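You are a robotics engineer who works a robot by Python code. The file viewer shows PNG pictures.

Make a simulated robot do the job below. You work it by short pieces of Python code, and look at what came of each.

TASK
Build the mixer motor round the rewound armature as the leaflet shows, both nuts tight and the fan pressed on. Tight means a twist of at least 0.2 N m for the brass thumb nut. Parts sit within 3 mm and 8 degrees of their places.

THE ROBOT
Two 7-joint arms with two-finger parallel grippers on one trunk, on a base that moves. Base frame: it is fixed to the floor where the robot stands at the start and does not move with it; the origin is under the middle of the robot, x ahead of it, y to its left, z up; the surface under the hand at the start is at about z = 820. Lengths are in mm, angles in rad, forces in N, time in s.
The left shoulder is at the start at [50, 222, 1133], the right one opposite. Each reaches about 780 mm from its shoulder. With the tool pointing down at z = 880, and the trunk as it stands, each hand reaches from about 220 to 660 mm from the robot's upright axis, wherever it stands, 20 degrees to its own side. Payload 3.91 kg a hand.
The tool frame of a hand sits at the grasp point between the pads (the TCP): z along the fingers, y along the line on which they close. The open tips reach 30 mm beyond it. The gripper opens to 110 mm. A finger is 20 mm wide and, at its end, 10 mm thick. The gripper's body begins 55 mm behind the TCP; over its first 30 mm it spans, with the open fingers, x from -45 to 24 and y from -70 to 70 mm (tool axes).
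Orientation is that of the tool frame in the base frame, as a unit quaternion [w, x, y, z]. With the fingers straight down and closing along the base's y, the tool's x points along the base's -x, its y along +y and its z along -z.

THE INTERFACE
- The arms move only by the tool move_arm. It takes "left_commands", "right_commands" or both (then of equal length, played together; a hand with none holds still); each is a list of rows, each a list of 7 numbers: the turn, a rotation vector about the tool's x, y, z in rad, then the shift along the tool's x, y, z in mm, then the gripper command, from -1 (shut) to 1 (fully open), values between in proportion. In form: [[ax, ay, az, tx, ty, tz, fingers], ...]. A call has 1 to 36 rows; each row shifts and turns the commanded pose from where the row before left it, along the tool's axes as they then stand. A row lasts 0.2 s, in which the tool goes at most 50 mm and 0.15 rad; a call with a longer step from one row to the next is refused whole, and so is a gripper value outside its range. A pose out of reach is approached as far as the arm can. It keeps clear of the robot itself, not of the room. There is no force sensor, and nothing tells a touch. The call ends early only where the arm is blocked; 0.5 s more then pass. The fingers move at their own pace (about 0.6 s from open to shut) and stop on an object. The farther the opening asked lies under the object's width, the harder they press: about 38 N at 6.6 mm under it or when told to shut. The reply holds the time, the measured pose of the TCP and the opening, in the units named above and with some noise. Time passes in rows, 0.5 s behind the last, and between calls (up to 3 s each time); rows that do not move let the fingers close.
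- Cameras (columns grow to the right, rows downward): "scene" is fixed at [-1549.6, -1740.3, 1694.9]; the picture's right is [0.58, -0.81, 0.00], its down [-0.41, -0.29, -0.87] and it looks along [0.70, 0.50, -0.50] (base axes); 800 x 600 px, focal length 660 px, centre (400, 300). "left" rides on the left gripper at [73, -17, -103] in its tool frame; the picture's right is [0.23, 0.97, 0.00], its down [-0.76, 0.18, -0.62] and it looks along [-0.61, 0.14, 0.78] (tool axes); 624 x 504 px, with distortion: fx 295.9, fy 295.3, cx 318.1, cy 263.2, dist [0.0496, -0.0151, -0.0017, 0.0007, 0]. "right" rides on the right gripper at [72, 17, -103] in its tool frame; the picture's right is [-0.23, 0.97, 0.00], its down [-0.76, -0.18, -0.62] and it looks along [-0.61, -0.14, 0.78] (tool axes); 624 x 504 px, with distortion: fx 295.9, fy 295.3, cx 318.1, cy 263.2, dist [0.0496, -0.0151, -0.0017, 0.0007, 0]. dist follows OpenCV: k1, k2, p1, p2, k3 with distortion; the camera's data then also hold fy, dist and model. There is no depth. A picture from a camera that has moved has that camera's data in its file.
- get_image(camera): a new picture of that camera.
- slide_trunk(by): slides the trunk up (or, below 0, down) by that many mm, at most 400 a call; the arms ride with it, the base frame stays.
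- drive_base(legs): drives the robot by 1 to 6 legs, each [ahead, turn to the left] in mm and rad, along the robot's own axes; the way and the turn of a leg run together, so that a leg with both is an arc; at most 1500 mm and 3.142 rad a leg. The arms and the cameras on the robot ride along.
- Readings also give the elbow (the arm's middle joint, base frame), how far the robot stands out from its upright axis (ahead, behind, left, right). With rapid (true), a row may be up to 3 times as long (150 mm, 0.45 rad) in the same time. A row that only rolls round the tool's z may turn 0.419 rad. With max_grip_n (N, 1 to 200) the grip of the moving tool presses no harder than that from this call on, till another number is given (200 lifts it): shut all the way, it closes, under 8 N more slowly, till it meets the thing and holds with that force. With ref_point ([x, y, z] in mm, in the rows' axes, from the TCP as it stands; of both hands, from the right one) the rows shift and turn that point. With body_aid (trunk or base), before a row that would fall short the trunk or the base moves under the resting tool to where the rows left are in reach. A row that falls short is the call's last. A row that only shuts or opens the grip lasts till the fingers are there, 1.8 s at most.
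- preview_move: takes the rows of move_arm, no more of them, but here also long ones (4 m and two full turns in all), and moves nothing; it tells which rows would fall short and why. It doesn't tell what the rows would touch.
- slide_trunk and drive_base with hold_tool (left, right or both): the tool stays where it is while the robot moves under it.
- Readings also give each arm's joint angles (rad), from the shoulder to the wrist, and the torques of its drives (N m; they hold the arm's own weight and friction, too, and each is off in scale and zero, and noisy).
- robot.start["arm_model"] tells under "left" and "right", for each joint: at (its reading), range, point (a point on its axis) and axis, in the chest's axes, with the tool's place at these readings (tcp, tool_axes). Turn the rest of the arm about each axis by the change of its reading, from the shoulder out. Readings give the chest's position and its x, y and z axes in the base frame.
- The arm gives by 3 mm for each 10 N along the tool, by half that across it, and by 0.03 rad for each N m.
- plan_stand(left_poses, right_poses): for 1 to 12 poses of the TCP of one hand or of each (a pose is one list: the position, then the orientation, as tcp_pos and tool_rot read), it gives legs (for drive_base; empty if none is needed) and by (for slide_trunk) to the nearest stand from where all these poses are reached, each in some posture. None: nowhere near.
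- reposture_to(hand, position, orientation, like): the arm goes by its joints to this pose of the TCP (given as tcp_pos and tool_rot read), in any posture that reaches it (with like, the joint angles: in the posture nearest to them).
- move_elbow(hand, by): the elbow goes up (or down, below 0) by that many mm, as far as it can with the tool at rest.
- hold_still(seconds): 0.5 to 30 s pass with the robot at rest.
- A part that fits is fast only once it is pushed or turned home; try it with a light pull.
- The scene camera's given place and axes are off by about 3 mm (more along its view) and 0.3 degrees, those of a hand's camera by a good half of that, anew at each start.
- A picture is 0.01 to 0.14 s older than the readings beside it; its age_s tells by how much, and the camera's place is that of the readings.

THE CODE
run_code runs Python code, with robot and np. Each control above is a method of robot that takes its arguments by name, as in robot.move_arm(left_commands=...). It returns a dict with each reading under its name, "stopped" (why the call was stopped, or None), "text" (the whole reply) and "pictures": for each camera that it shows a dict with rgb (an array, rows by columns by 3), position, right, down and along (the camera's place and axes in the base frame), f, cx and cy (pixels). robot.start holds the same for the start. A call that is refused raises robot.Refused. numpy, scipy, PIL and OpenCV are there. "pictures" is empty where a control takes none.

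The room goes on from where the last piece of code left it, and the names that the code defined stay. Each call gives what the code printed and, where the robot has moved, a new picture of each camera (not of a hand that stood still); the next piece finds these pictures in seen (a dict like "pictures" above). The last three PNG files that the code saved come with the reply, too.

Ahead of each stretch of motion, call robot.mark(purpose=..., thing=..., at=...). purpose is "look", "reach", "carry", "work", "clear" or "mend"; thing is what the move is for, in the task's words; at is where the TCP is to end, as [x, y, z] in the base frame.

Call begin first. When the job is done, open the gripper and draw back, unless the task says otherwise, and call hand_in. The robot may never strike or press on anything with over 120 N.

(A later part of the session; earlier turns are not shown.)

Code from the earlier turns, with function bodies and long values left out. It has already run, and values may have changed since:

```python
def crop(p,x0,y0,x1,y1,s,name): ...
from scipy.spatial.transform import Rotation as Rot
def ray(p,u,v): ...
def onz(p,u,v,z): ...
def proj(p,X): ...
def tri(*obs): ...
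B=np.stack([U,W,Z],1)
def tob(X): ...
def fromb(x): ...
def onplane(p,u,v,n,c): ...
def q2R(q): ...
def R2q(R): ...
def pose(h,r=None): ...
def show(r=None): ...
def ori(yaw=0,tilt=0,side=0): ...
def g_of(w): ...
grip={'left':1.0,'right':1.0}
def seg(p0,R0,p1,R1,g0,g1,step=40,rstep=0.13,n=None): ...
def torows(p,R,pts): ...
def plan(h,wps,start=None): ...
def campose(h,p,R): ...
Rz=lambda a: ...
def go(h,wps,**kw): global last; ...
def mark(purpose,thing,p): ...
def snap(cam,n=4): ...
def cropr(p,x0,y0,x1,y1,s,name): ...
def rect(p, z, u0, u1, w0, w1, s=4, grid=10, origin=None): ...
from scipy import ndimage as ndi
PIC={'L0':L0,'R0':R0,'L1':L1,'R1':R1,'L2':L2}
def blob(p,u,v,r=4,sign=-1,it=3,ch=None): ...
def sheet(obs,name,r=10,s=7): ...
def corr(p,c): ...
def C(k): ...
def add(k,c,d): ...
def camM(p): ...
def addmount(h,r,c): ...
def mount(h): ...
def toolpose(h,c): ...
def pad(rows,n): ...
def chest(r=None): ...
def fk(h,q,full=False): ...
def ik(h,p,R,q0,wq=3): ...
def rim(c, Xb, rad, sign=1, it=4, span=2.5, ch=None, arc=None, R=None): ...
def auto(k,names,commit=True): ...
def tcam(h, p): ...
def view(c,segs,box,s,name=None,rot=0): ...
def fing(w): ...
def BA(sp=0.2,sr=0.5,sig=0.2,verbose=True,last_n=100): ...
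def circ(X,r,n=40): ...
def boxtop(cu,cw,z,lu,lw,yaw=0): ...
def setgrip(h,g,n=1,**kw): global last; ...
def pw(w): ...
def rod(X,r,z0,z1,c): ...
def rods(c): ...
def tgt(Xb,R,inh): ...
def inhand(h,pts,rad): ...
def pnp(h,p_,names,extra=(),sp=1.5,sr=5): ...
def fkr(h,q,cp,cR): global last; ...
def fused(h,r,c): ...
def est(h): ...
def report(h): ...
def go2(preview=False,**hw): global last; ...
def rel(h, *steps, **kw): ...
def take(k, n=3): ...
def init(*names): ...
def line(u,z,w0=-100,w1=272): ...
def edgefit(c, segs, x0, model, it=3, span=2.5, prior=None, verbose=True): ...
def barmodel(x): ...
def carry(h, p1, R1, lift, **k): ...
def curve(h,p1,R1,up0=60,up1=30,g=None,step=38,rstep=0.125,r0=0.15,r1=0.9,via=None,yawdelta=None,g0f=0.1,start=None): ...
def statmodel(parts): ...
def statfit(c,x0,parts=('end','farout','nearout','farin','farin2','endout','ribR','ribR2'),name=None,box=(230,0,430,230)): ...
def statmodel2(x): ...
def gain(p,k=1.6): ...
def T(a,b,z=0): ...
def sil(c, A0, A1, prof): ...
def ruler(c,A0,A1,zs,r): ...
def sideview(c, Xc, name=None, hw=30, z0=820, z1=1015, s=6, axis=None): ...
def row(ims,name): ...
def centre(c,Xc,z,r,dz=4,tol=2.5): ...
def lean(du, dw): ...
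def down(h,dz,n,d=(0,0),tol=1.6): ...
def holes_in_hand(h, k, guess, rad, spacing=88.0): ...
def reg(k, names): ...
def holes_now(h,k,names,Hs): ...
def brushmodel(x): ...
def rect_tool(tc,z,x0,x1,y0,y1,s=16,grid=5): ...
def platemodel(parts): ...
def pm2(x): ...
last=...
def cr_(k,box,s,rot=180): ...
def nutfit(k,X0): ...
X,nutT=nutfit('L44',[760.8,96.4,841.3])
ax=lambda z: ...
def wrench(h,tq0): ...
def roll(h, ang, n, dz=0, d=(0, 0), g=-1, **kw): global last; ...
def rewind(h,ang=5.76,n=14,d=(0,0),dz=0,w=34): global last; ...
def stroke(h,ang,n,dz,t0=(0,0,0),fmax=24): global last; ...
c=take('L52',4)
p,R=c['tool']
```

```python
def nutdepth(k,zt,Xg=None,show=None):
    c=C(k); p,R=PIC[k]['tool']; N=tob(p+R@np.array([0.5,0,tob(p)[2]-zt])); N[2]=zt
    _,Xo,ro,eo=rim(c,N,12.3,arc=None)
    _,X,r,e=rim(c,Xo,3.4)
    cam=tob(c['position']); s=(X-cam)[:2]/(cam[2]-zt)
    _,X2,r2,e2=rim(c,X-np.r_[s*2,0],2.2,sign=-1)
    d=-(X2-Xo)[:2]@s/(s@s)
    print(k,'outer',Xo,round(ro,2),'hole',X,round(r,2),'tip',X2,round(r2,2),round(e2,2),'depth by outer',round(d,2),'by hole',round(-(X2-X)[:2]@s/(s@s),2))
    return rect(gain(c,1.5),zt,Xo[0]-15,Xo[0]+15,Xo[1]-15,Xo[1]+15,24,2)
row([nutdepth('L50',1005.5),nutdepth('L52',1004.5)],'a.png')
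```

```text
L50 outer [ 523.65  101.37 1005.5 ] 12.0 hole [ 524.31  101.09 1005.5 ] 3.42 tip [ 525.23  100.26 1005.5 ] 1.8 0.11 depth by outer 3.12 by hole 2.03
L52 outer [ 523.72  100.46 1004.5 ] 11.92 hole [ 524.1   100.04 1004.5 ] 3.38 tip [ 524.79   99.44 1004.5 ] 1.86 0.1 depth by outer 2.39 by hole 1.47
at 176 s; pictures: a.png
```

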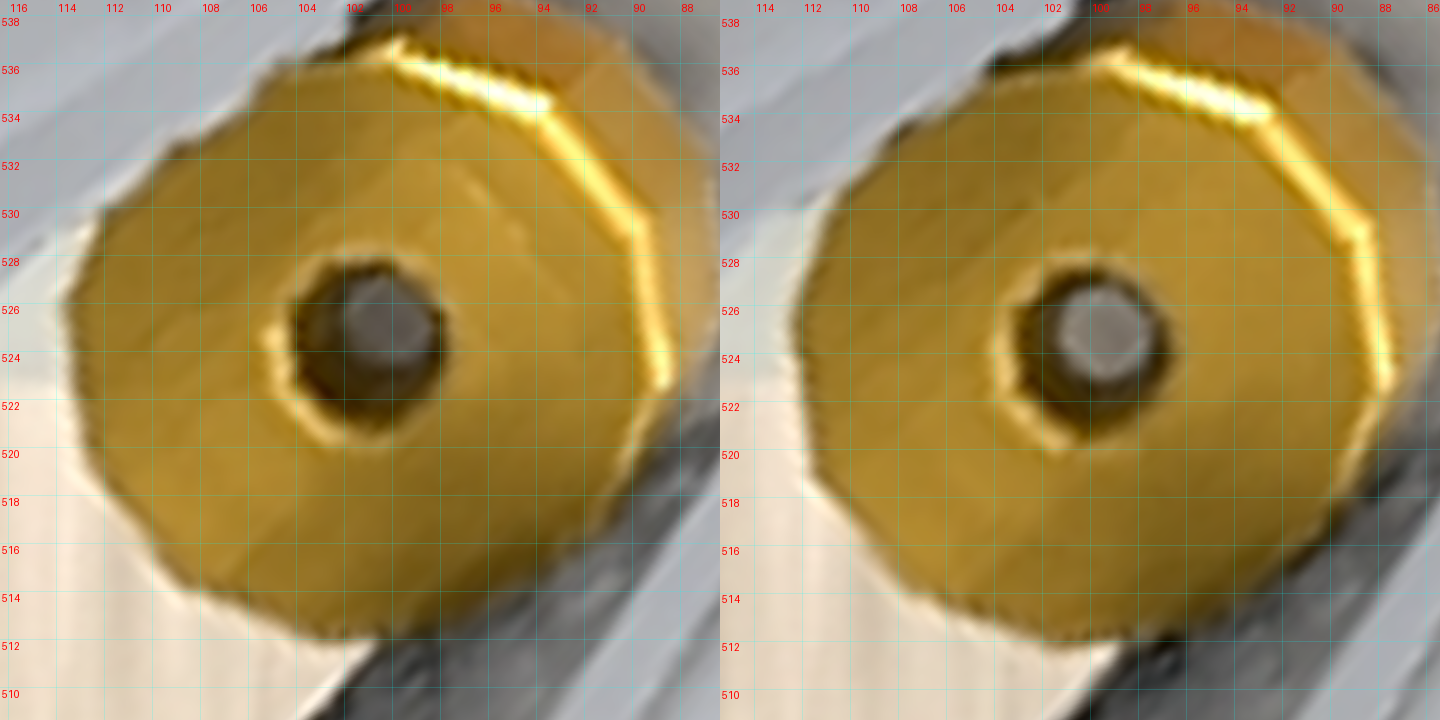

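```python
rewind('left',dz=-1.0)
c=take('L53',3); X,t=nutfit('L53',[524.2,101.2,1004.3])
t0=np.clip(np.array([t[0]-0.5,t[1]-0.1,0]),-1,1)*0.6
stroke('left',2.88,7,0.45,t0=t0)
if abs(last['left_joint torques'][6]-0.09)<0.15:
    roll('left',2.88,7,dz=0.45)
c=take('L54',4); p,R=c['tool']
cr=take('R77',6); row([sideview(gain(C(k),1.2),[523.65,100.7,1000],z0=975,z1=1025,s=14,hw=20) for k in('R76','R77')],'c.png')
nutdepth('L54',1003.5).save('a.png')
```

```text
left at [ 523.42  101.24 1023.66] fk [ 523.18  101.7  1023.33] yaw 92.16 lean [-0.11 -0.01] width 34.1 tq [ 9.25 -0.03  4.87 -4.16 -0.15 -0.01  0.12] chz 1133.6 stop None
   q [ 2.36  0.41 -2.07  2.14  2.16 -1.13  3.01]
hole [ 523.26  100.71 1004.3 ] dia 6.71 0.15 tool [ 0.53  0.14 19.36]
left at [ 523.14  100.29 1023.62] fk [ 523.27  100.3  1023.35] yaw -73.43 lean [ 0.13 -0.37] width 24.8 tq [ 8.37  0.81  4.3  -1.92  0.08 -0.39  0.09] chz 1132.6 stop None
   q [ 1.98  0.52 -1.68  2.14  1.92 -1.46  0.3 ]
left at [ 523.54  100.11 1022.88] fk [ 523.46  100.01 1023.14] yaw 121.66 lean [-0.1  -0.12] width 24.8 tq [ 9.17 -0.02  4.58 -1.76 -0.18 -0.17  0.03] chz 1133.8 stop None
   q [ 1.74  0.52 -1.45  2.14  1.81 -1.66 -2.52]
L54 outer [ 523.24  100.25 1003.5 ] 11.93 hole [ 523.66   99.85 1003.5 ] 3.38 tip [ 524.    99.6 1003.5] 1.99 0.1 depth by outer 1.63 by hole 0.68
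at 185 s; pictures: scene, c.png, a.png
```

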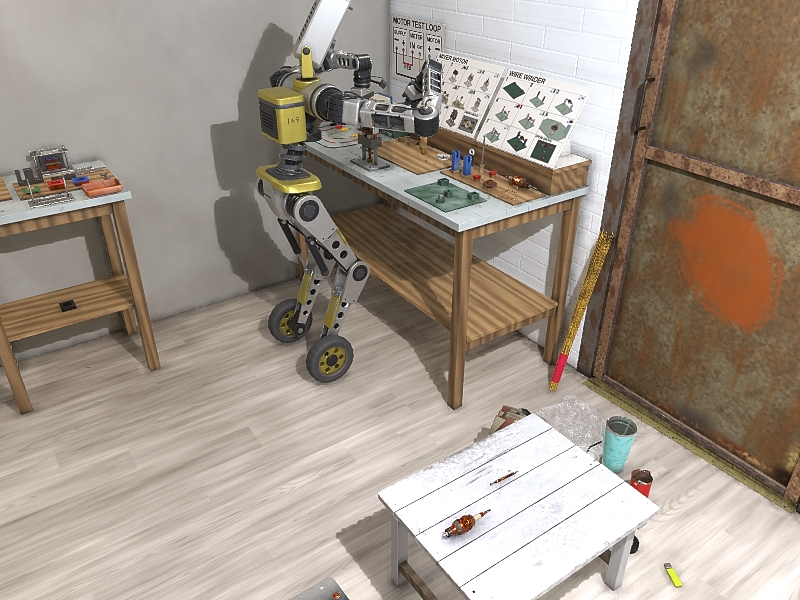

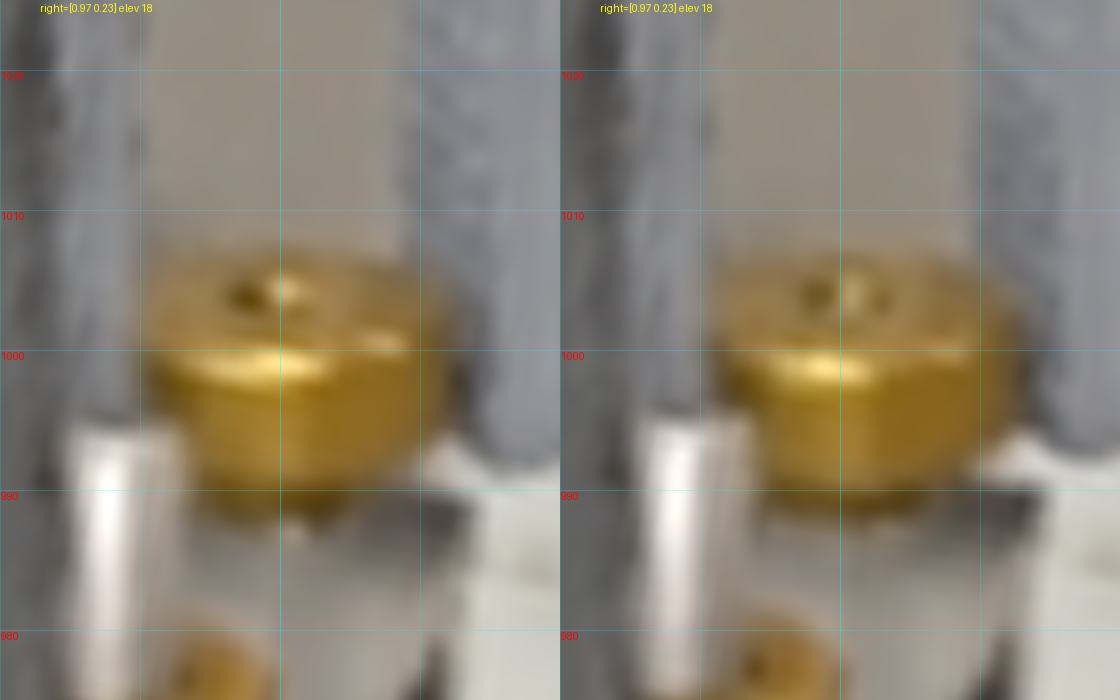

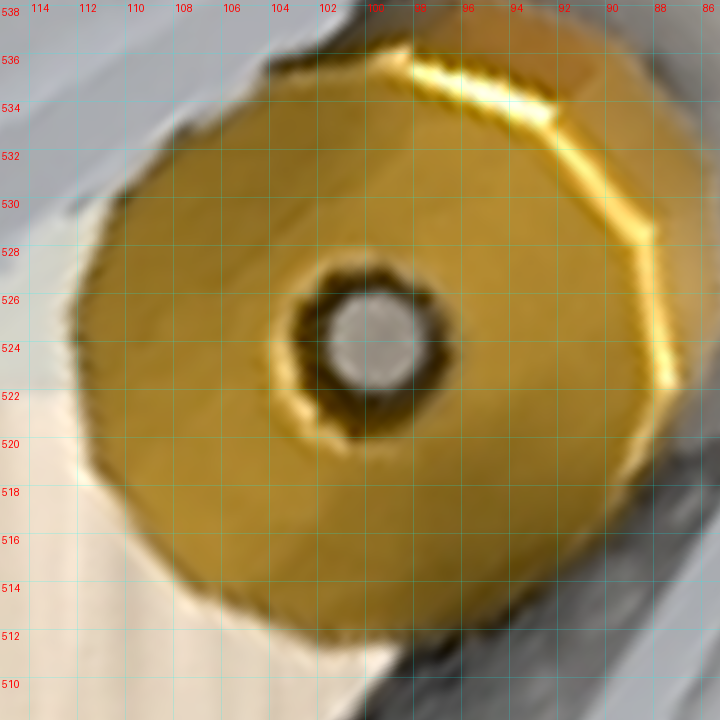

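```python
def tq7(h): return last[h+'_joint torques'][6]
def quarter_strokes(h,k,zt,base,parts=(4,4,3,3),wX=(524.0,100.8),thr=0.14):
    c=take(k,3); X,t=nutfit(k,[*wX,zt])
    t0=np.clip(np.array([t[0]-0.5,t[1]-0.1,0]),-1,1)*0.6
    for i,n in enumerate(parts):
        a=5.76/14*n
        if i==0: stroke(h,a,n,0.06*n,t0=t0)
        else: roll(h,a,n,dz=0.06*n)
        if abs(tq7(h)-base)>thr: print('torque rose after part',i,tq7(h)-base); return True
    return False
rewind('left')
quarter_strokes('left','L55',1003.3,0.08)
c=take('L56',4); p,R=c['tool']
cr=take('R78',6); row([sideview(gain(C(k),1.2),[523.65,100.7,1000],z0=975,z1=1025,s=14,hw=20) for k in('R77','R78')],'c.png')
nutdepth('L56',1002.6).save('a.png')
```

```text
left at [ 523.03  100.89 1022.3 ] fk [ 522.93  100.46 1022.18] yaw 92.07 lean [0.04 0.02] width 33.6 tq [ 9.14  1.14  4.4  -3.91 -0.25 -0.01  0.05] chz 1133.3 stop None
   q [ 2.36  0.41 -2.07  2.14  2.15 -1.13  3.02]
hole [ 524.02  100.66 1003.3 ] dia 6.74 0.12 tool [ 0.28 -0.97 19.  ]
left at [ 523.81  100.34 1021.72] fk [ 524.02  100.11 1022.02] yaw -2.56 lean [ 0.03 -0.06] width 23.6 tq [ 8.6   0.43  5.07 -2.43  0.09 -0.63  0.02] chz 1133.7 stop None
   q [ 2.13  0.49 -1.84  2.14  2.   -1.33  1.48]
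left at [ 523.88  100.49 1021.76] fk [ 524.13  101.01 1022.43] yaw -96.83 lean [ 0.03 -0.27] width 23.6 tq [ 9.49  1.04  5.25 -1.86  0.05 -0.6   0.  ] chz 1135.2 stop None
   q [ 1.94  0.52 -1.65  2.14  1.89 -1.49 -0.1 ]
left at [ 522.91  100.1  1021.43] fk [ 522.37   99.45 1021.53] yaw -167.55 lean [-0.18 -0.14] width 23.6 tq [ 9.36  0.01  5.28 -2.1   0.17 -0.58 -0.01] chz 1132.0 stop None
   q [ 1.83  0.52 -1.54  2.14  1.85 -1.58 -1.31]
left at [ 523.43  101.26 1021.65] fk [ 522.72  101.32 1021.96] yaw 121.88 lean [0.01 0.12] width 23.6 tq [ 9.11  0.8   4.72 -1.63  0.1  -0.61  0.01] chz 1133.8 stop None
   q [ 1.74  0.52 -1.45  2.14  1.8  -1.67 -2.51]
L56 outer [ 522.5   101.55 1002.6 ] 12.06 hole [ 523.11  101.69 1002.6 ] 3.44 tip [ 523.19  101.65 1002.6 ] 2.0 0.08 depth by outer 0.67 by hole 0.13
at 194 s; pictures: scene, c.png, a.png
```

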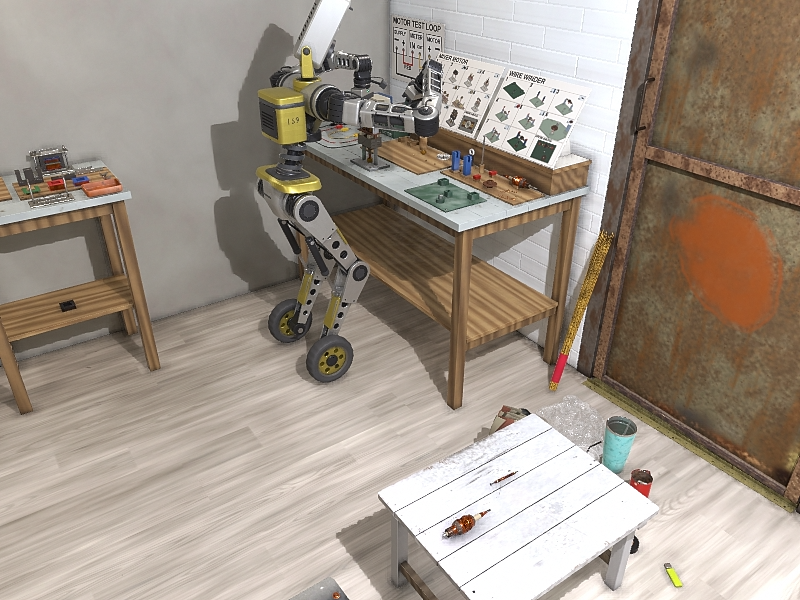

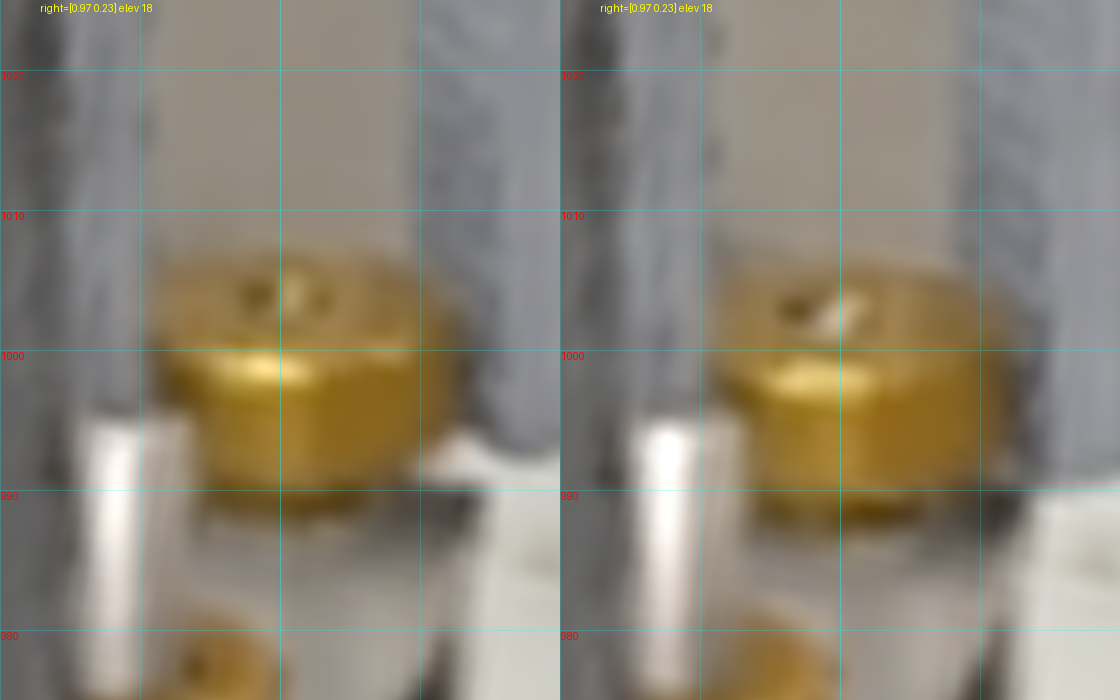

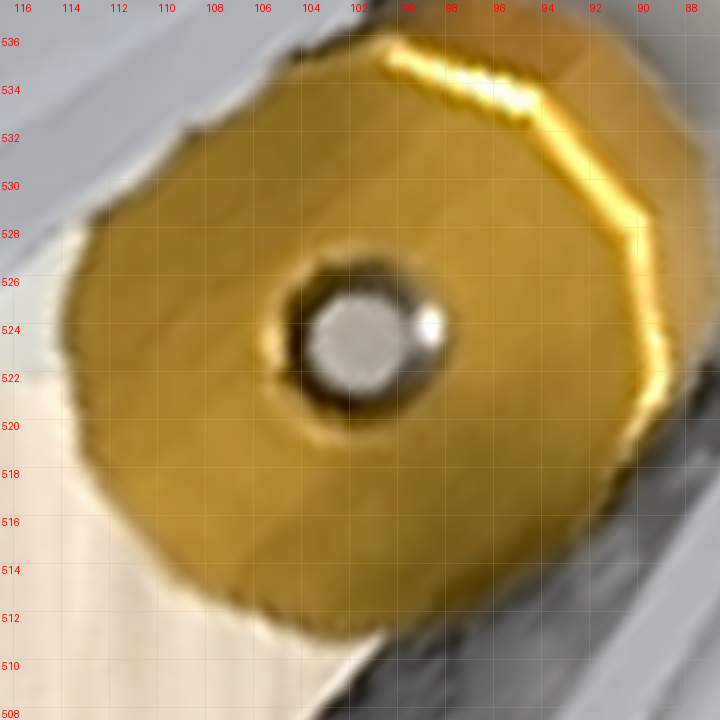

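```python
rewind('left')
quarter_strokes('left','L57',1002.4,0.05,parts=(3,3,3,3,2))
c=take('L58',4); p,R=c['tool']
cr=take('R79',6); row([sideview(gain(C(k),1.2),[523.65,100.7,1000],z0=975,z1=1025,s=14,hw=20) for k in('R78','R79')],'c.png')
row([view(gain(C(k),1.4),[],(280,185,360,260),8) for k in('L57','L58')],'a.png')
```

```text
left at [ 522.95  102.05 1021.12] fk [ 522.37  102.14 1022.06] yaw 91.86 lean [-0.22  0.05] width 34.5 tq [ 8.44  1.21  3.87 -4.08 -0.16 -0.15  0.18] chz 1133.5 stop None
   q [ 2.36  0.41 -2.07  2.14  2.16 -1.13  3.01]
hole [ 523.77  101.81 1002.4 ] dia 6.44 0.38 tool [ 0.28 -0.88 18.72]
left at [ 523.53  100.81 1021.71] fk [ 523.5   101.24 1022.02] yaw 20.98 lean [ 0.09 -0.15] width 24.9 tq [ 7.89  0.86  4.44 -3.08 -0.22 -0.13  0.  ] chz 1133.5 stop None
   q [ 2.17  0.48 -1.89  2.14  2.02 -1.29  1.87]
left at [ 523.26  100.57 1020.97] fk [ 523.18  101.02 1021.65] yaw -49.44 lean [-0.03 -0.13] width 24.9 tq [ 8.37  0.8   4.9  -2.61 -0.25 -0.23 -0.04] chz 1134.0 stop None
   q [ 2.03  0.51 -1.75  2.14  1.94 -1.41  0.7 ]
left at [ 523.4   100.85 1020.97] fk [ 523.48  101.32 1021.48] yaw -119.96 lean [-0.14 -0.09] width 23.2 tq [10.23  0.04  5.02 -2.91 -0.17 -0.21 -0.09] chz 1133.9 stop None
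   q [ 1.91  0.52 -1.62  2.14  1.88 -1.51 -0.5 ]
left at [ 522.53  100.07 1020.25] fk [ 521.53   99.94 1020.46] yaw 169.36 lean [0.07 0.04] width 23.3 tq [ 9.33  0.05  5.11 -1.74 -0.12  0.02 -0.18] chz 1131.9 stop None
   q [ 1.81  0.52 -1.52  2.14  1.84 -1.6  -1.7 ]
torque rose after part 3 -0.22999999999999998
at 203 s; pictures: scene, left, c.png, a.png
```

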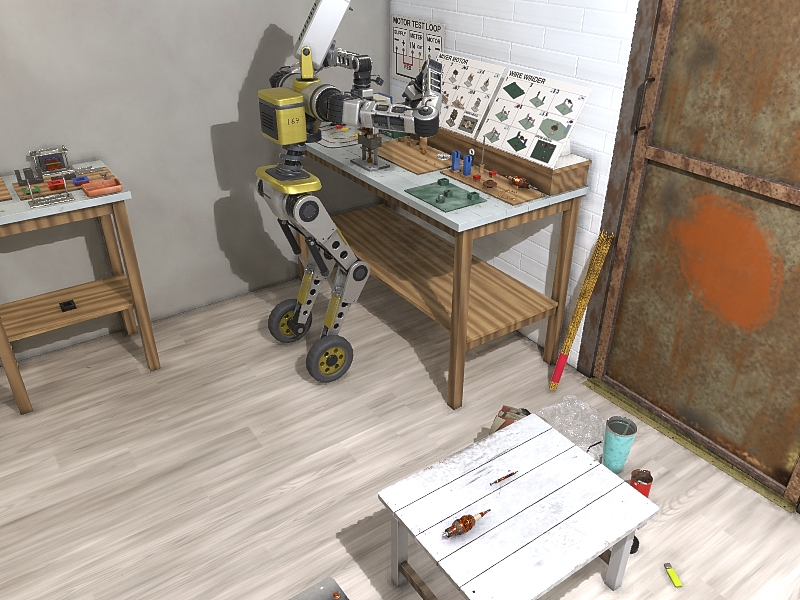

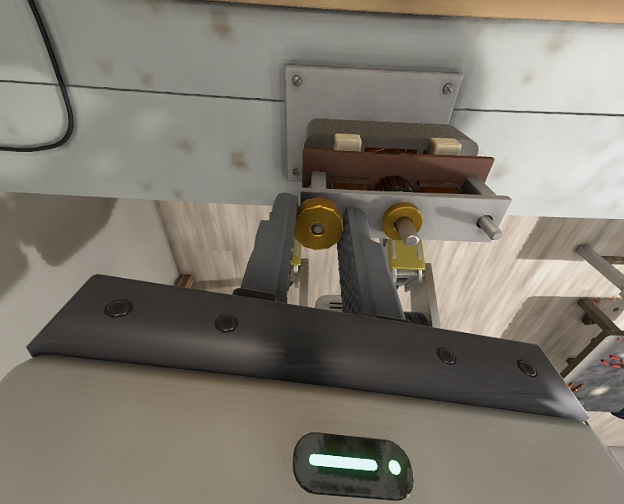

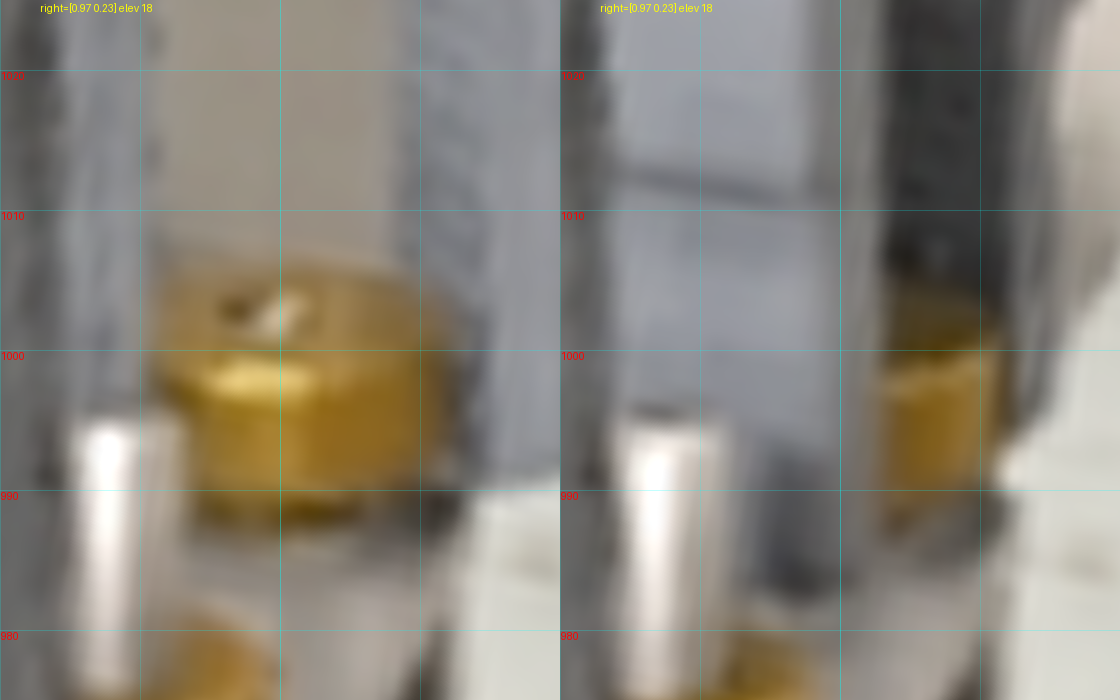

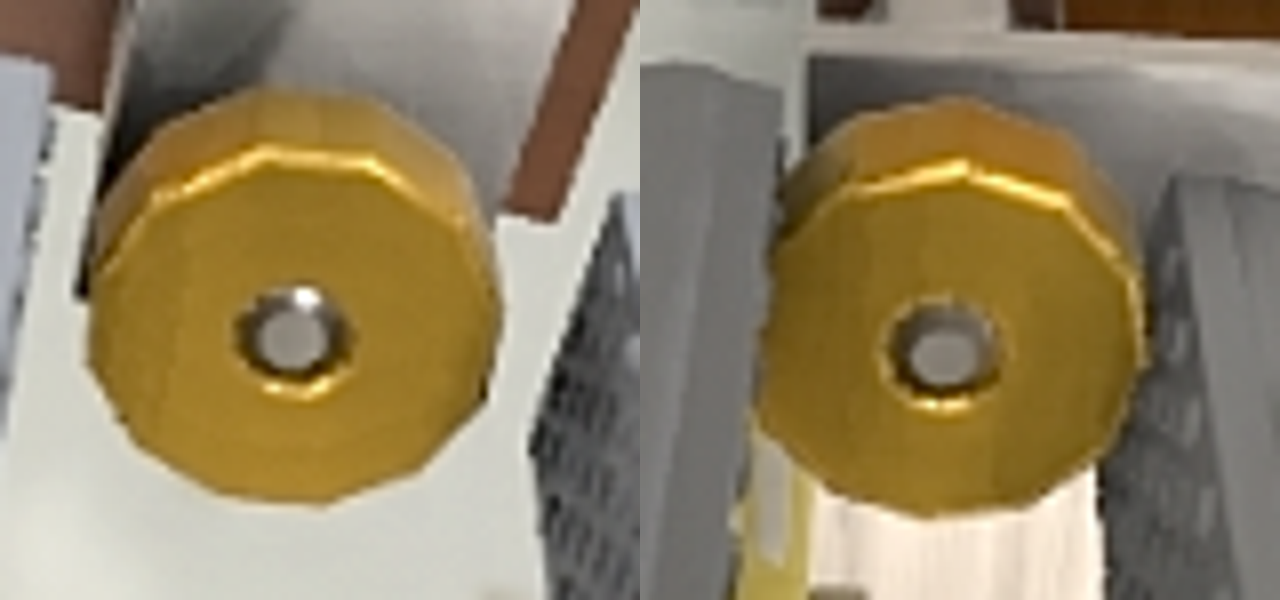

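```python
r=robot.get_image(camera='left'); print([k for k in r if k!='pictures']); print(r['text'][:400])
```

```text
['stopped', 'text', 'taken']
taken
at 203 s; pictures: none, as the robot has not moved
```

```python
last=robot.move_arm(left_commands=[[0,0,0,0,0,0,-1]]+[[0,0,0.145,0,0,0,-1]]*3,max_grip_n=38); report('left')
c=take('L59',4)
row([view(gain(C(k),1.4),[],(280,185,360,260),8) for k in('L58','L59')],'a.png')
def phase(k,zt,n=12):
    c=C(k); p,R=PIC[k]['tool']; N=tob(p+R@np.array([0.3,0,tob(p)[2]-zt])); N[2]=zt
    _,X,r,e=rim(c,N,12.3)
    a=np.radians(np.arange(0,360,2.)); rs=np.arange(10.8,13.6,0.05)
    Pn=(X+rs[None,:,None]*np.stack([np.cos(a),np.sin(a),0*a],1)[:,None,:]).reshape(-1,3)@B.T; q=proj(c,Pn)
    im=np.stack([ndi.map_coordinates(c['rgb'][...,j].astype(float),[q[:,1],q[:,0]],order=3).reshape(len(a),-1) for j in range(3)],-1)
    g=np.linalg.norm(ndi.gaussian_filter1d(im,5,axis=1,order=1),axis=2); r=rs[g.argmax(1)]; r=r-ndi.uniform_filter1d(r,15,mode='wrap'); r=np.clip(r,-.4,.4)
    z=(r*np.exp(-1j*n*a)).mean(); ph=(-np.degrees(np.angle(z))/n)%30; print(k,'vertex azimuth mod 30',round(ph,1),'amp',round(2*abs(z),2)); return ph
for k in('L56','L57','L58','L59'): phase(k,1002)
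row([rect(gain(C(k),1.4),1002,507,539,84,116,18,0) for k in('L57','L58','L59')],'b.png')
```

```text
left at [ 523.75  100.84 1020.02] fk [ 523.47  100.79 1019.98] yaw 144.52 lean [ 0.06 -0.06] width 22.8 tq [ 8.87  0.32  5.19 -2.05 -0.29  0.01 -0.24] chz 1133.9 stop None
L56 vertex azimuth mod 30 27.2 amp 0.04
L57 vertex azimuth mod 30 24.1 amp 0.1
L58 vertex azimuth mod 30 27.7 amp 0.12
L59 vertex azimuth mod 30 0.3 amp 0.08
at 204 s; pictures: scene, left, a.png, b.png
```

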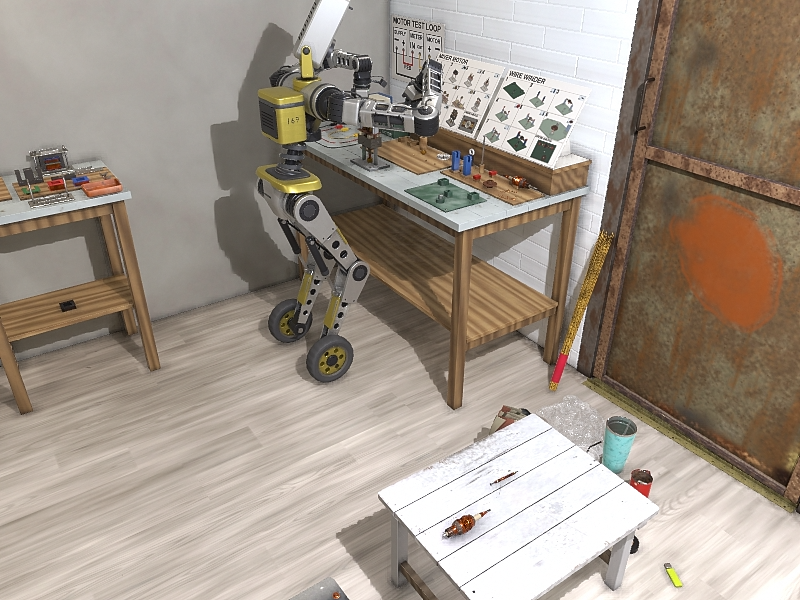

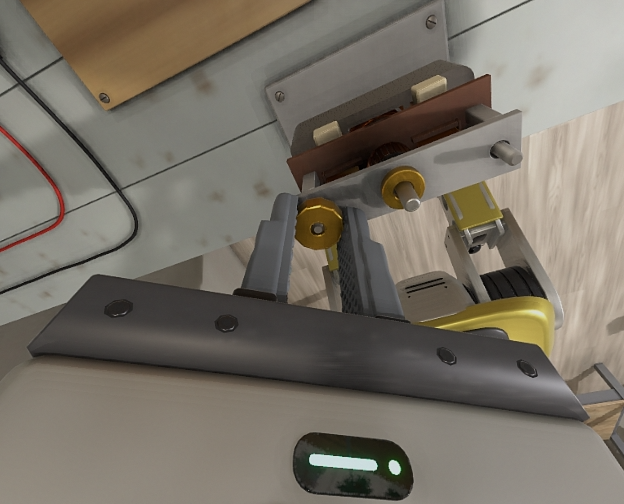

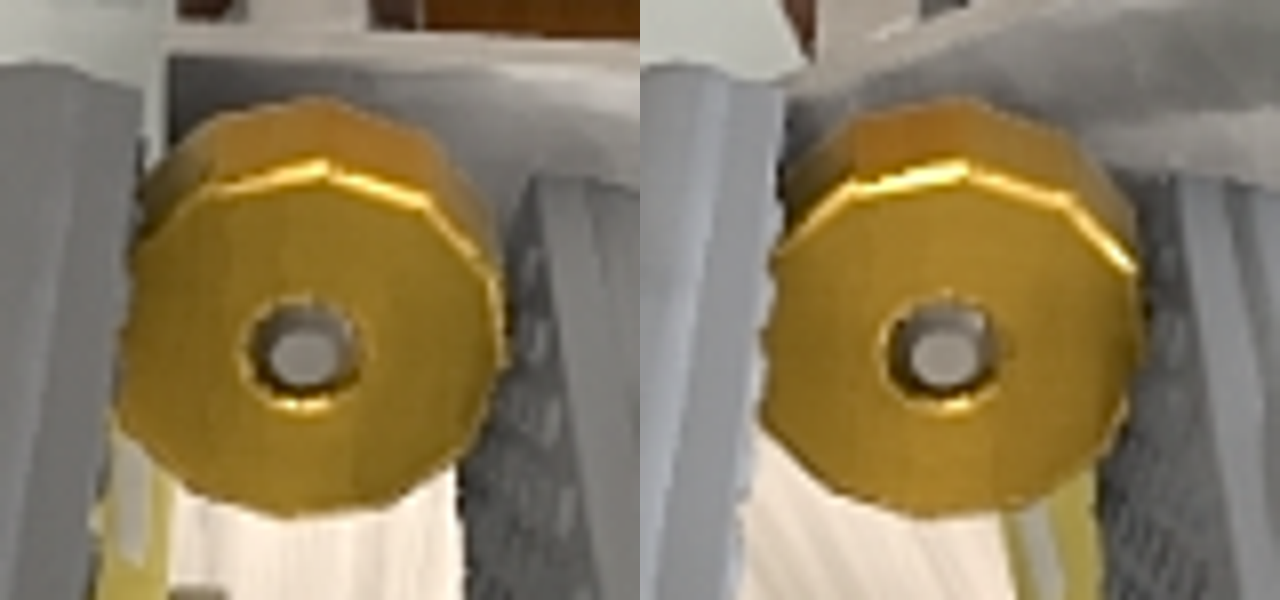

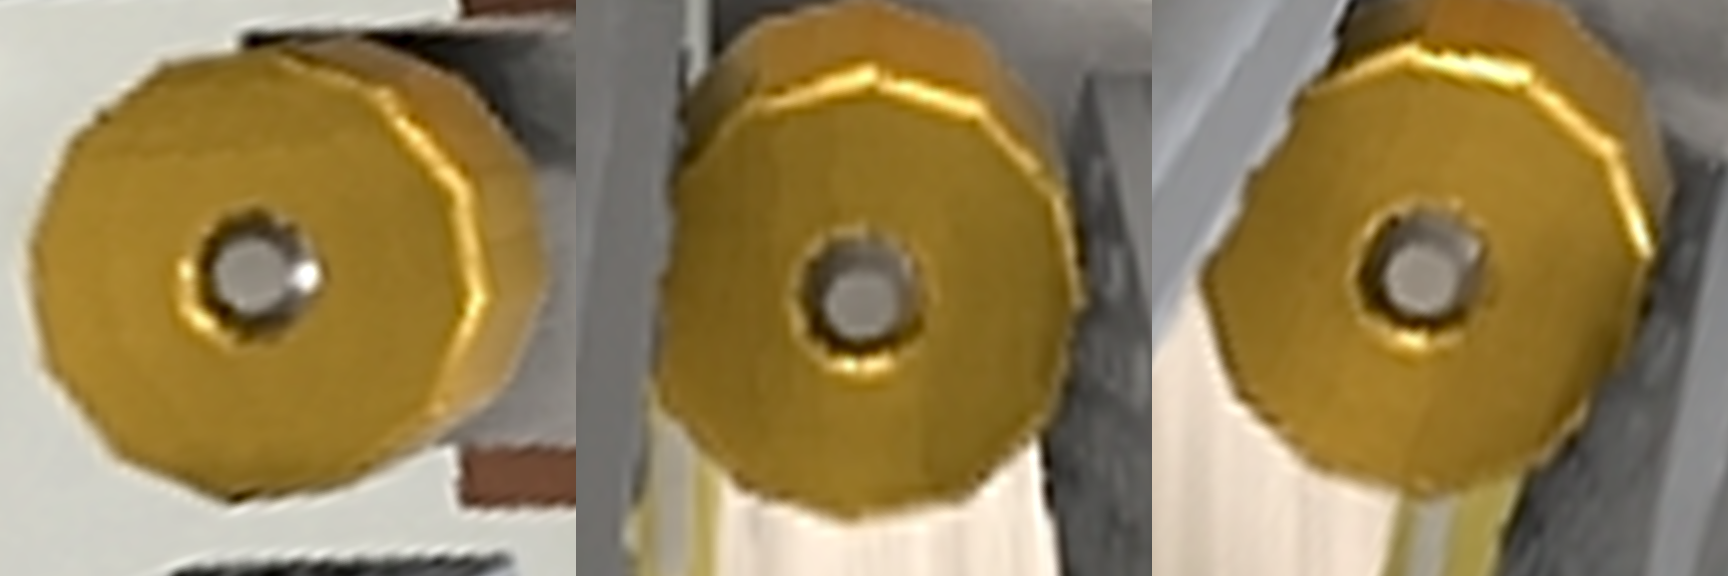

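```python
last=robot.move_arm(left_commands=[[0,0,0.14,0,0,0,-1]]*3); report('left')
c=take('L60',4)
row([view(gain(C(k),1.4),[],(280,185,360,260),8) for k in('L59','L60')],'a.png')
```

```text
left at [ 523.57  100.52 1020.19] fk [ 523.54  100.7  1020.28] yaw 120.79 lean [ 0.04 -0.04] width 22.8 tq [ 9.88  0.24  5.45 -2.05 -0.31 -0.16 -0.36] chz 1130.6 stop None
at 205 s; pictures: scene, left, a.png
```

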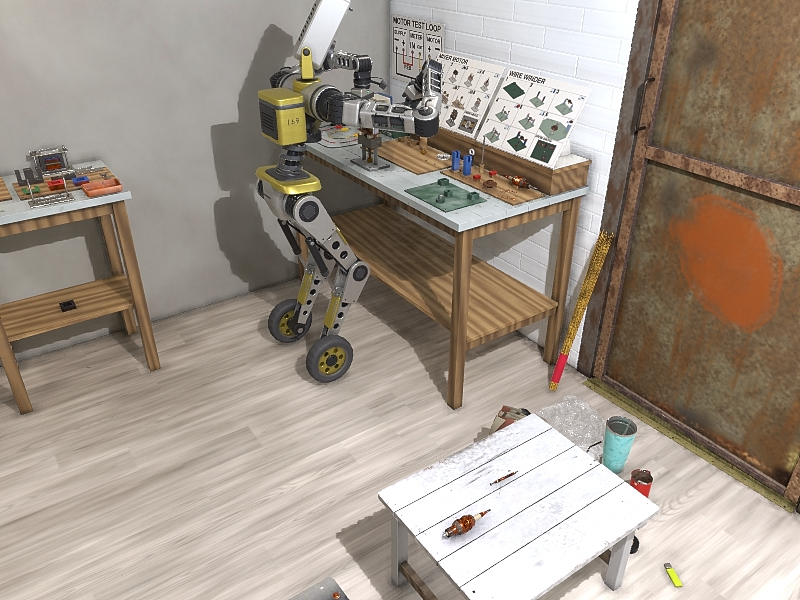

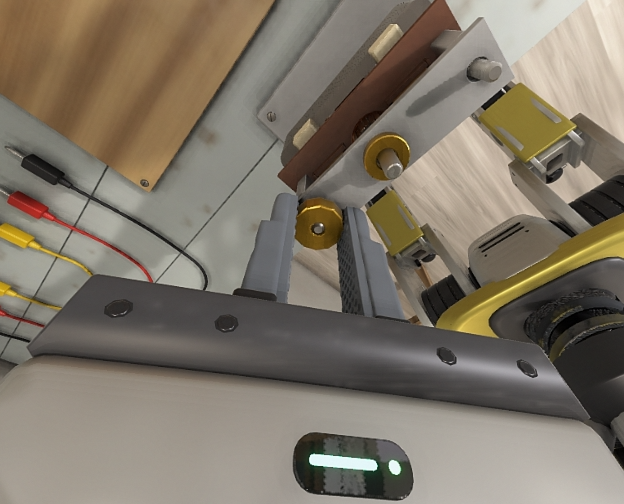

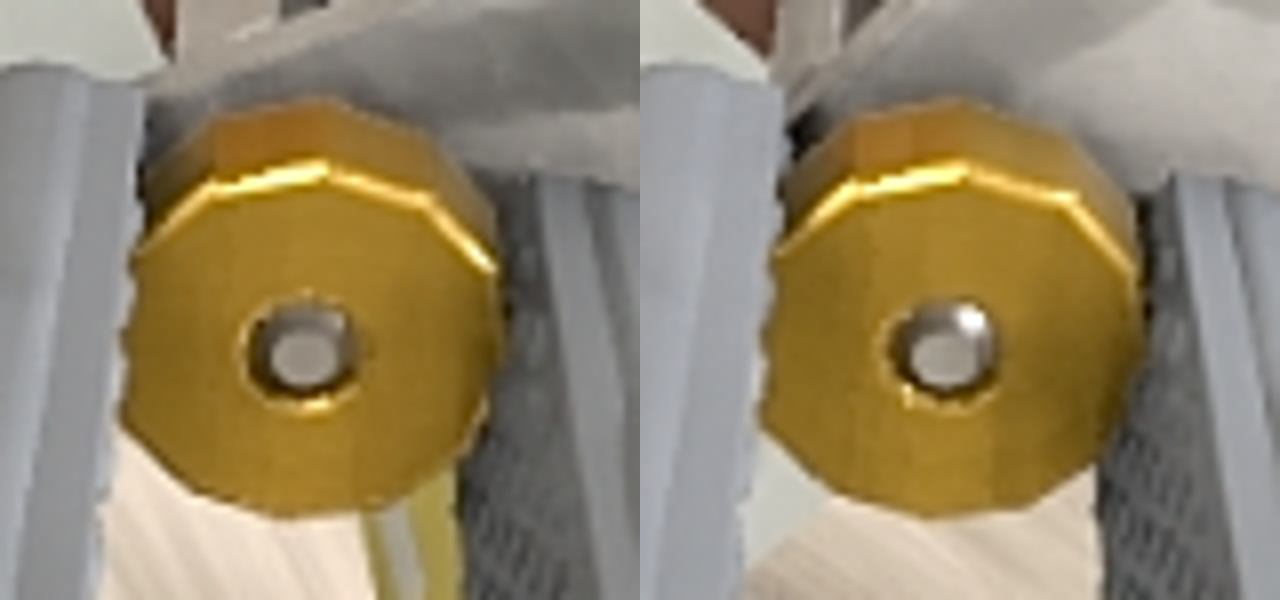

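```python
def phase2(k,X0,n=12):
    c=C(k); _,X,r,e=rim(c,X0,3.5)
    a=np.radians(np.arange(0,360,2.)); rs=np.arange(10.8,13.8,0.05)
    Pn=(X+rs[None,:,None]*np.stack([np.cos(a),np.sin(a),0*a],1)[:,None,:]).reshape(-1,3)@B.T; q=proj(c,Pn)
    im=np.stack([ndi.map_coordinates(c['rgb'][...,j].astype(float),[q[:,1],q[:,0]],order=3).reshape(len(a),-1) for j in range(3)],-1)
    g=np.linalg.norm(ndi.gaussian_filter1d(im,5,axis=1,order=1),axis=2); r=rs[g.argmax(1)]; r=r-ndi.uniform_filter1d(r,15,mode='wrap'); r=np.clip(r,-.4,.4)
    z=(r*np.exp(-1j*n*a)).mean(); ph=(-np.degrees(np.angle(z))/n)%30; print(k,X,'vertex azimuth mod 30',round(ph,1),'amp',round(2*abs(z),2)); return ph
for k in('L42','L43','L44'): phase2(k,[774,25,841.2])
row([rect(gain(C(k),1.2),841.2,757,791,8,42,18,0) for k in('L42','L43')],'a.png')
q0=np.array(last['right_joint angles'])
for P,y in(([772.2,24.7,861],240),([523.3,12.8,1025],240),([523.3,12.8,1025],255)):
    print(ik('right',P,ori(y),np.r_[q0[:6],1.5]))
```

```text
L42 [774.4   24.53 841.2 ] vertex azimuth mod 30 28.9 amp 0.15
L43 [773.31  26.08 841.2 ] vertex azimuth mod 30 28.9 amp 0.19
L44 [773.04  26.14 841.2 ] vertex azimuth mod 30 29.1 amp 0.2
(array([ 1.36, -0.4 , -1.47,  0.6 ,  1.37, -1.36,  3.  ]), np.float64(93.7149188447517), np.float64(3.375966173280176e-12))
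(array([ 2.54, -0.37, -2.2 ,  1.5 ,  2.86, -1.02,  3.  ]), np.float64(75.73123732615831), np.float64(4.440892098500626e-16))
(array([ 2.62, -0.4 , -2.13,  1.56,  2.86, -0.99,  3.  ]), np.float64(13.470664074084235), np.float64(5.551115123125783e-17))
at 205 s; pictures: a.png
```

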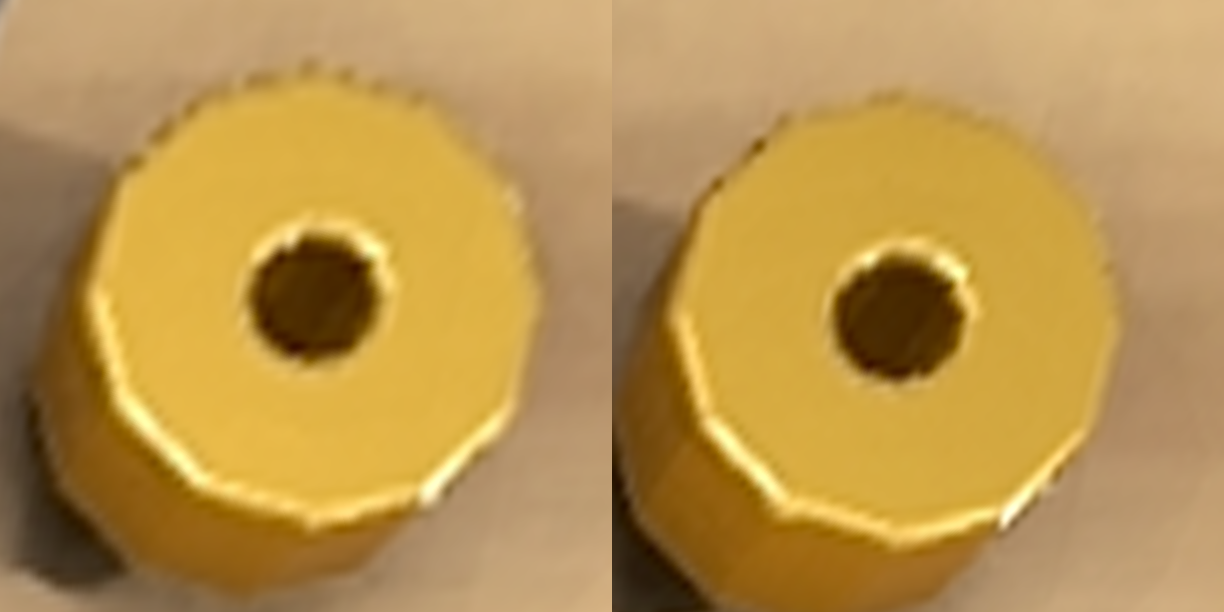

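```python
mark('clear','thumb nut',[590,228,1075])
p,R=est('left'); x=tob(p)
w=[dict(p=x,R=R,g=g_of(35),n=1),dict(p=x+[0,0,10],R=R,n=1),dict(p=x+[0,0,30],R=R,n=1)]
g0=grip['left']; grip['left']=g_of(35)
w+=curve('left',[590,228,1075],ori(-105,35),up0=40,up1=10,g=g_of(70),start=x+[0,0,30],yawdelta=134,r0=0.03,r1=0.97,rstep=0.14); grip['left']=g0
print(go2(left=w))
mark('reach','thumb nut',[772.2,24.7,861])
print(go2(right=curve('right',[772.2,24.7,893],ori(224),up0=20,up1=130,g=g_of(42),yawdelta=119,r0=0.03,r1=0.9,rstep=0.14)))
c=take('R80',5); X,t=nutfit('R80',[772.2,24.7,841.2])
rect(gain(c,1.2),841.2,742,802,-5,55,12,10).save('a.png')
cl=take('L61',5); sideview(gain(cl,1.2),[523.5,56.7,990],z0=930,z1=1030,s=8,hw=50).save('b.png')
```

```text
left at [ 591.2   227.92 1074.73] fk [ 590.29  227.66 1075.16] yaw -106.00 lean [ -8.79 -31.73] width 70.1 tq [ 9.07 -1.15  5.97 -1.69  0.23  0.41  0.05] chz 1134.4 stop None
   n 25 err [ 1.2  -0.08 -0.27] rot [-0.13 -0.22 -0.83] q [ 1.77  1.11 -1.5   1.87  2.26 -1.47 -1.04]
True
22 rows; right hand would fall short: row 18, 19 (row 18: joint 7 at its end (1 is at the shoulder); short by 11.0 mm and 0.087 rad; another posture of the arm reaches the last pose; with body_aid the robot looks for a place from which the rows are in reach)
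False
hole [771.86  25.77 841.2 ] dia 6.74 0.11 tool [  60.42 -211.08  242.14]
at 211 s; pictures: scene, left, a.png, b.png
```

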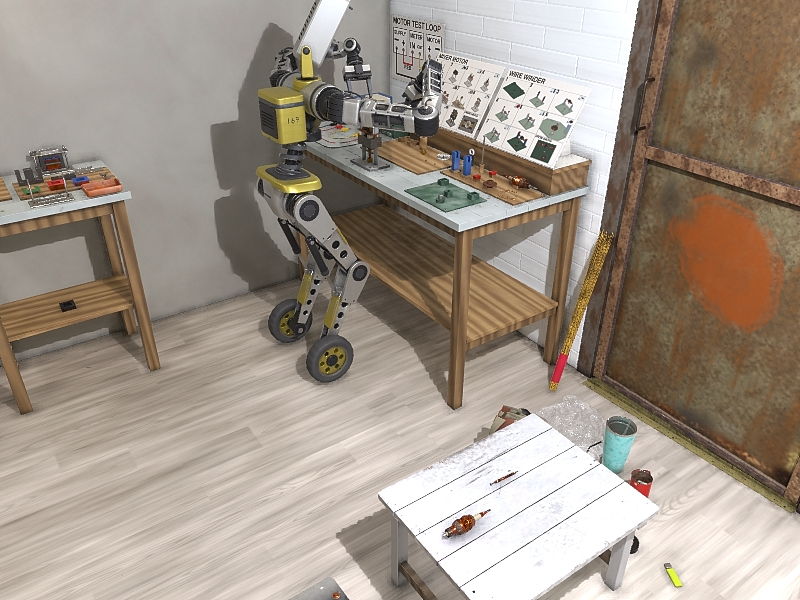

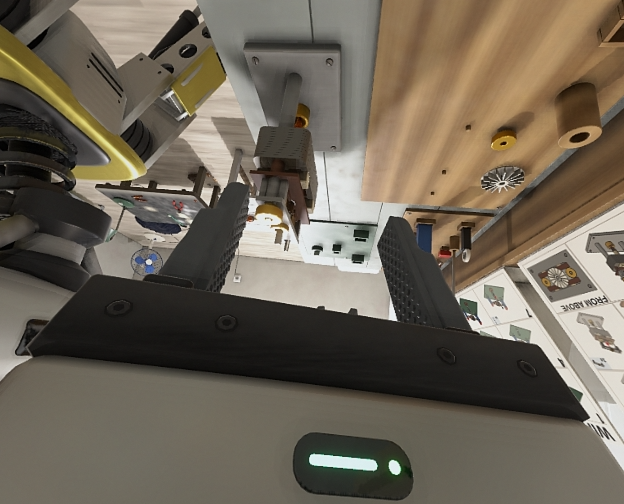

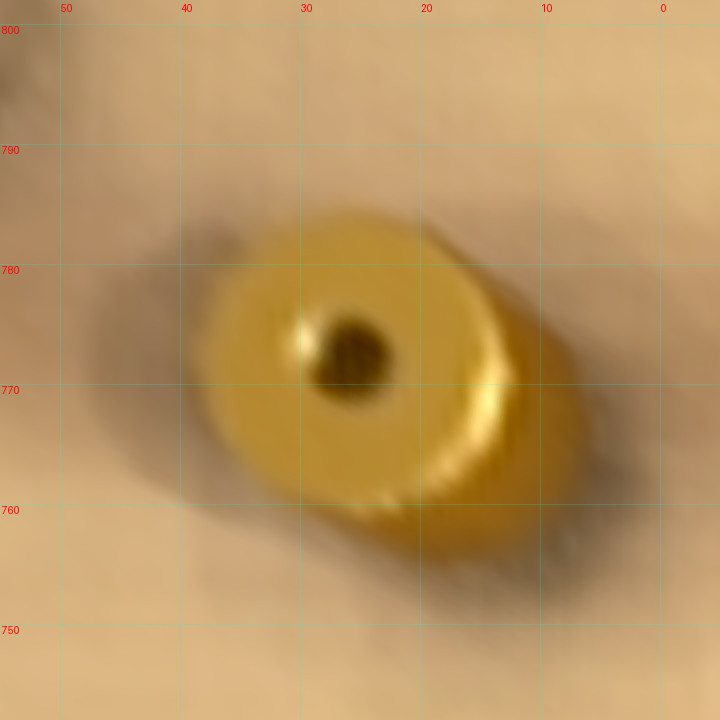

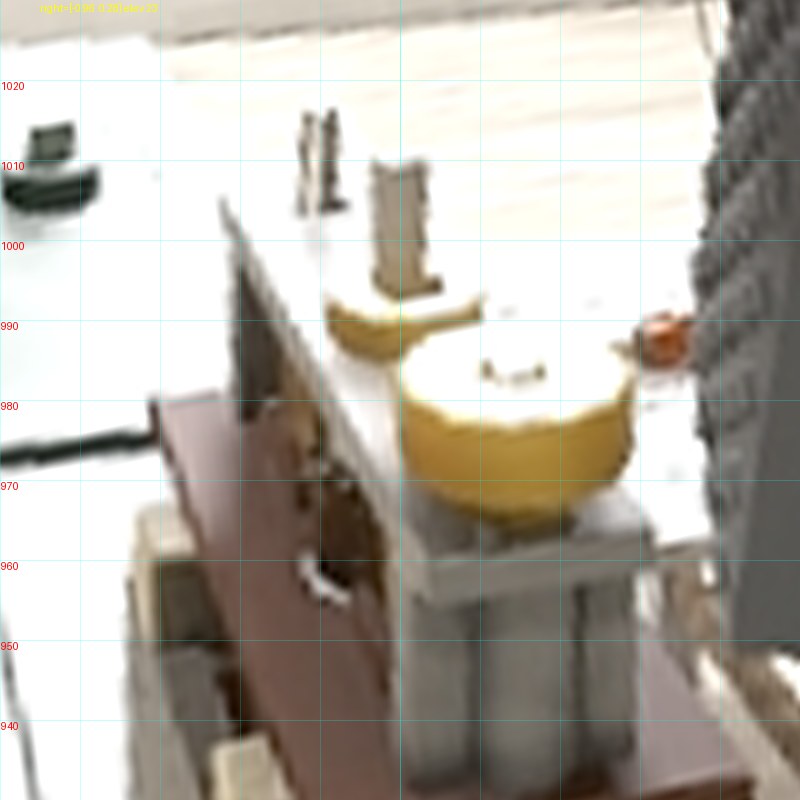

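```python
mark('reach','thumb nut',[772.2,24.7,861])
print(go2(right=curve('right',[772.2,24.7,893],ori(134),up0=20,up1=130,g=g_of(42),r0=0.05,r1=0.85)))
c=take('R80',5); X,t=nutfit('R80',[772.2,24.7,841.2])
rect(gain(c,1.2),841.2,742,802,-5,55,12,10).save('a.png')
```

```text
right at [772.4   26.07 892.82] fk [772.92  26.14 893.25] yaw 134.24 lean [-0.1  -0.04] width 40.9 tq [15.61  0.16  2.7   0.92 -0.16  0.09  0.05] chz 1139.5 stop None
   n 11 err [ 0.2   1.37 -0.18] rot [-0.04  0.1   0.24] q [ 1.43 -0.01 -1.48  0.77  1.41 -1.53 -1.56]
True
hole [772.69  24.72 841.2 ] dia 6.9 0.23 tool [ 1.2   0.63 51.61]
at 214 s; pictures: scene, right, a.png
```

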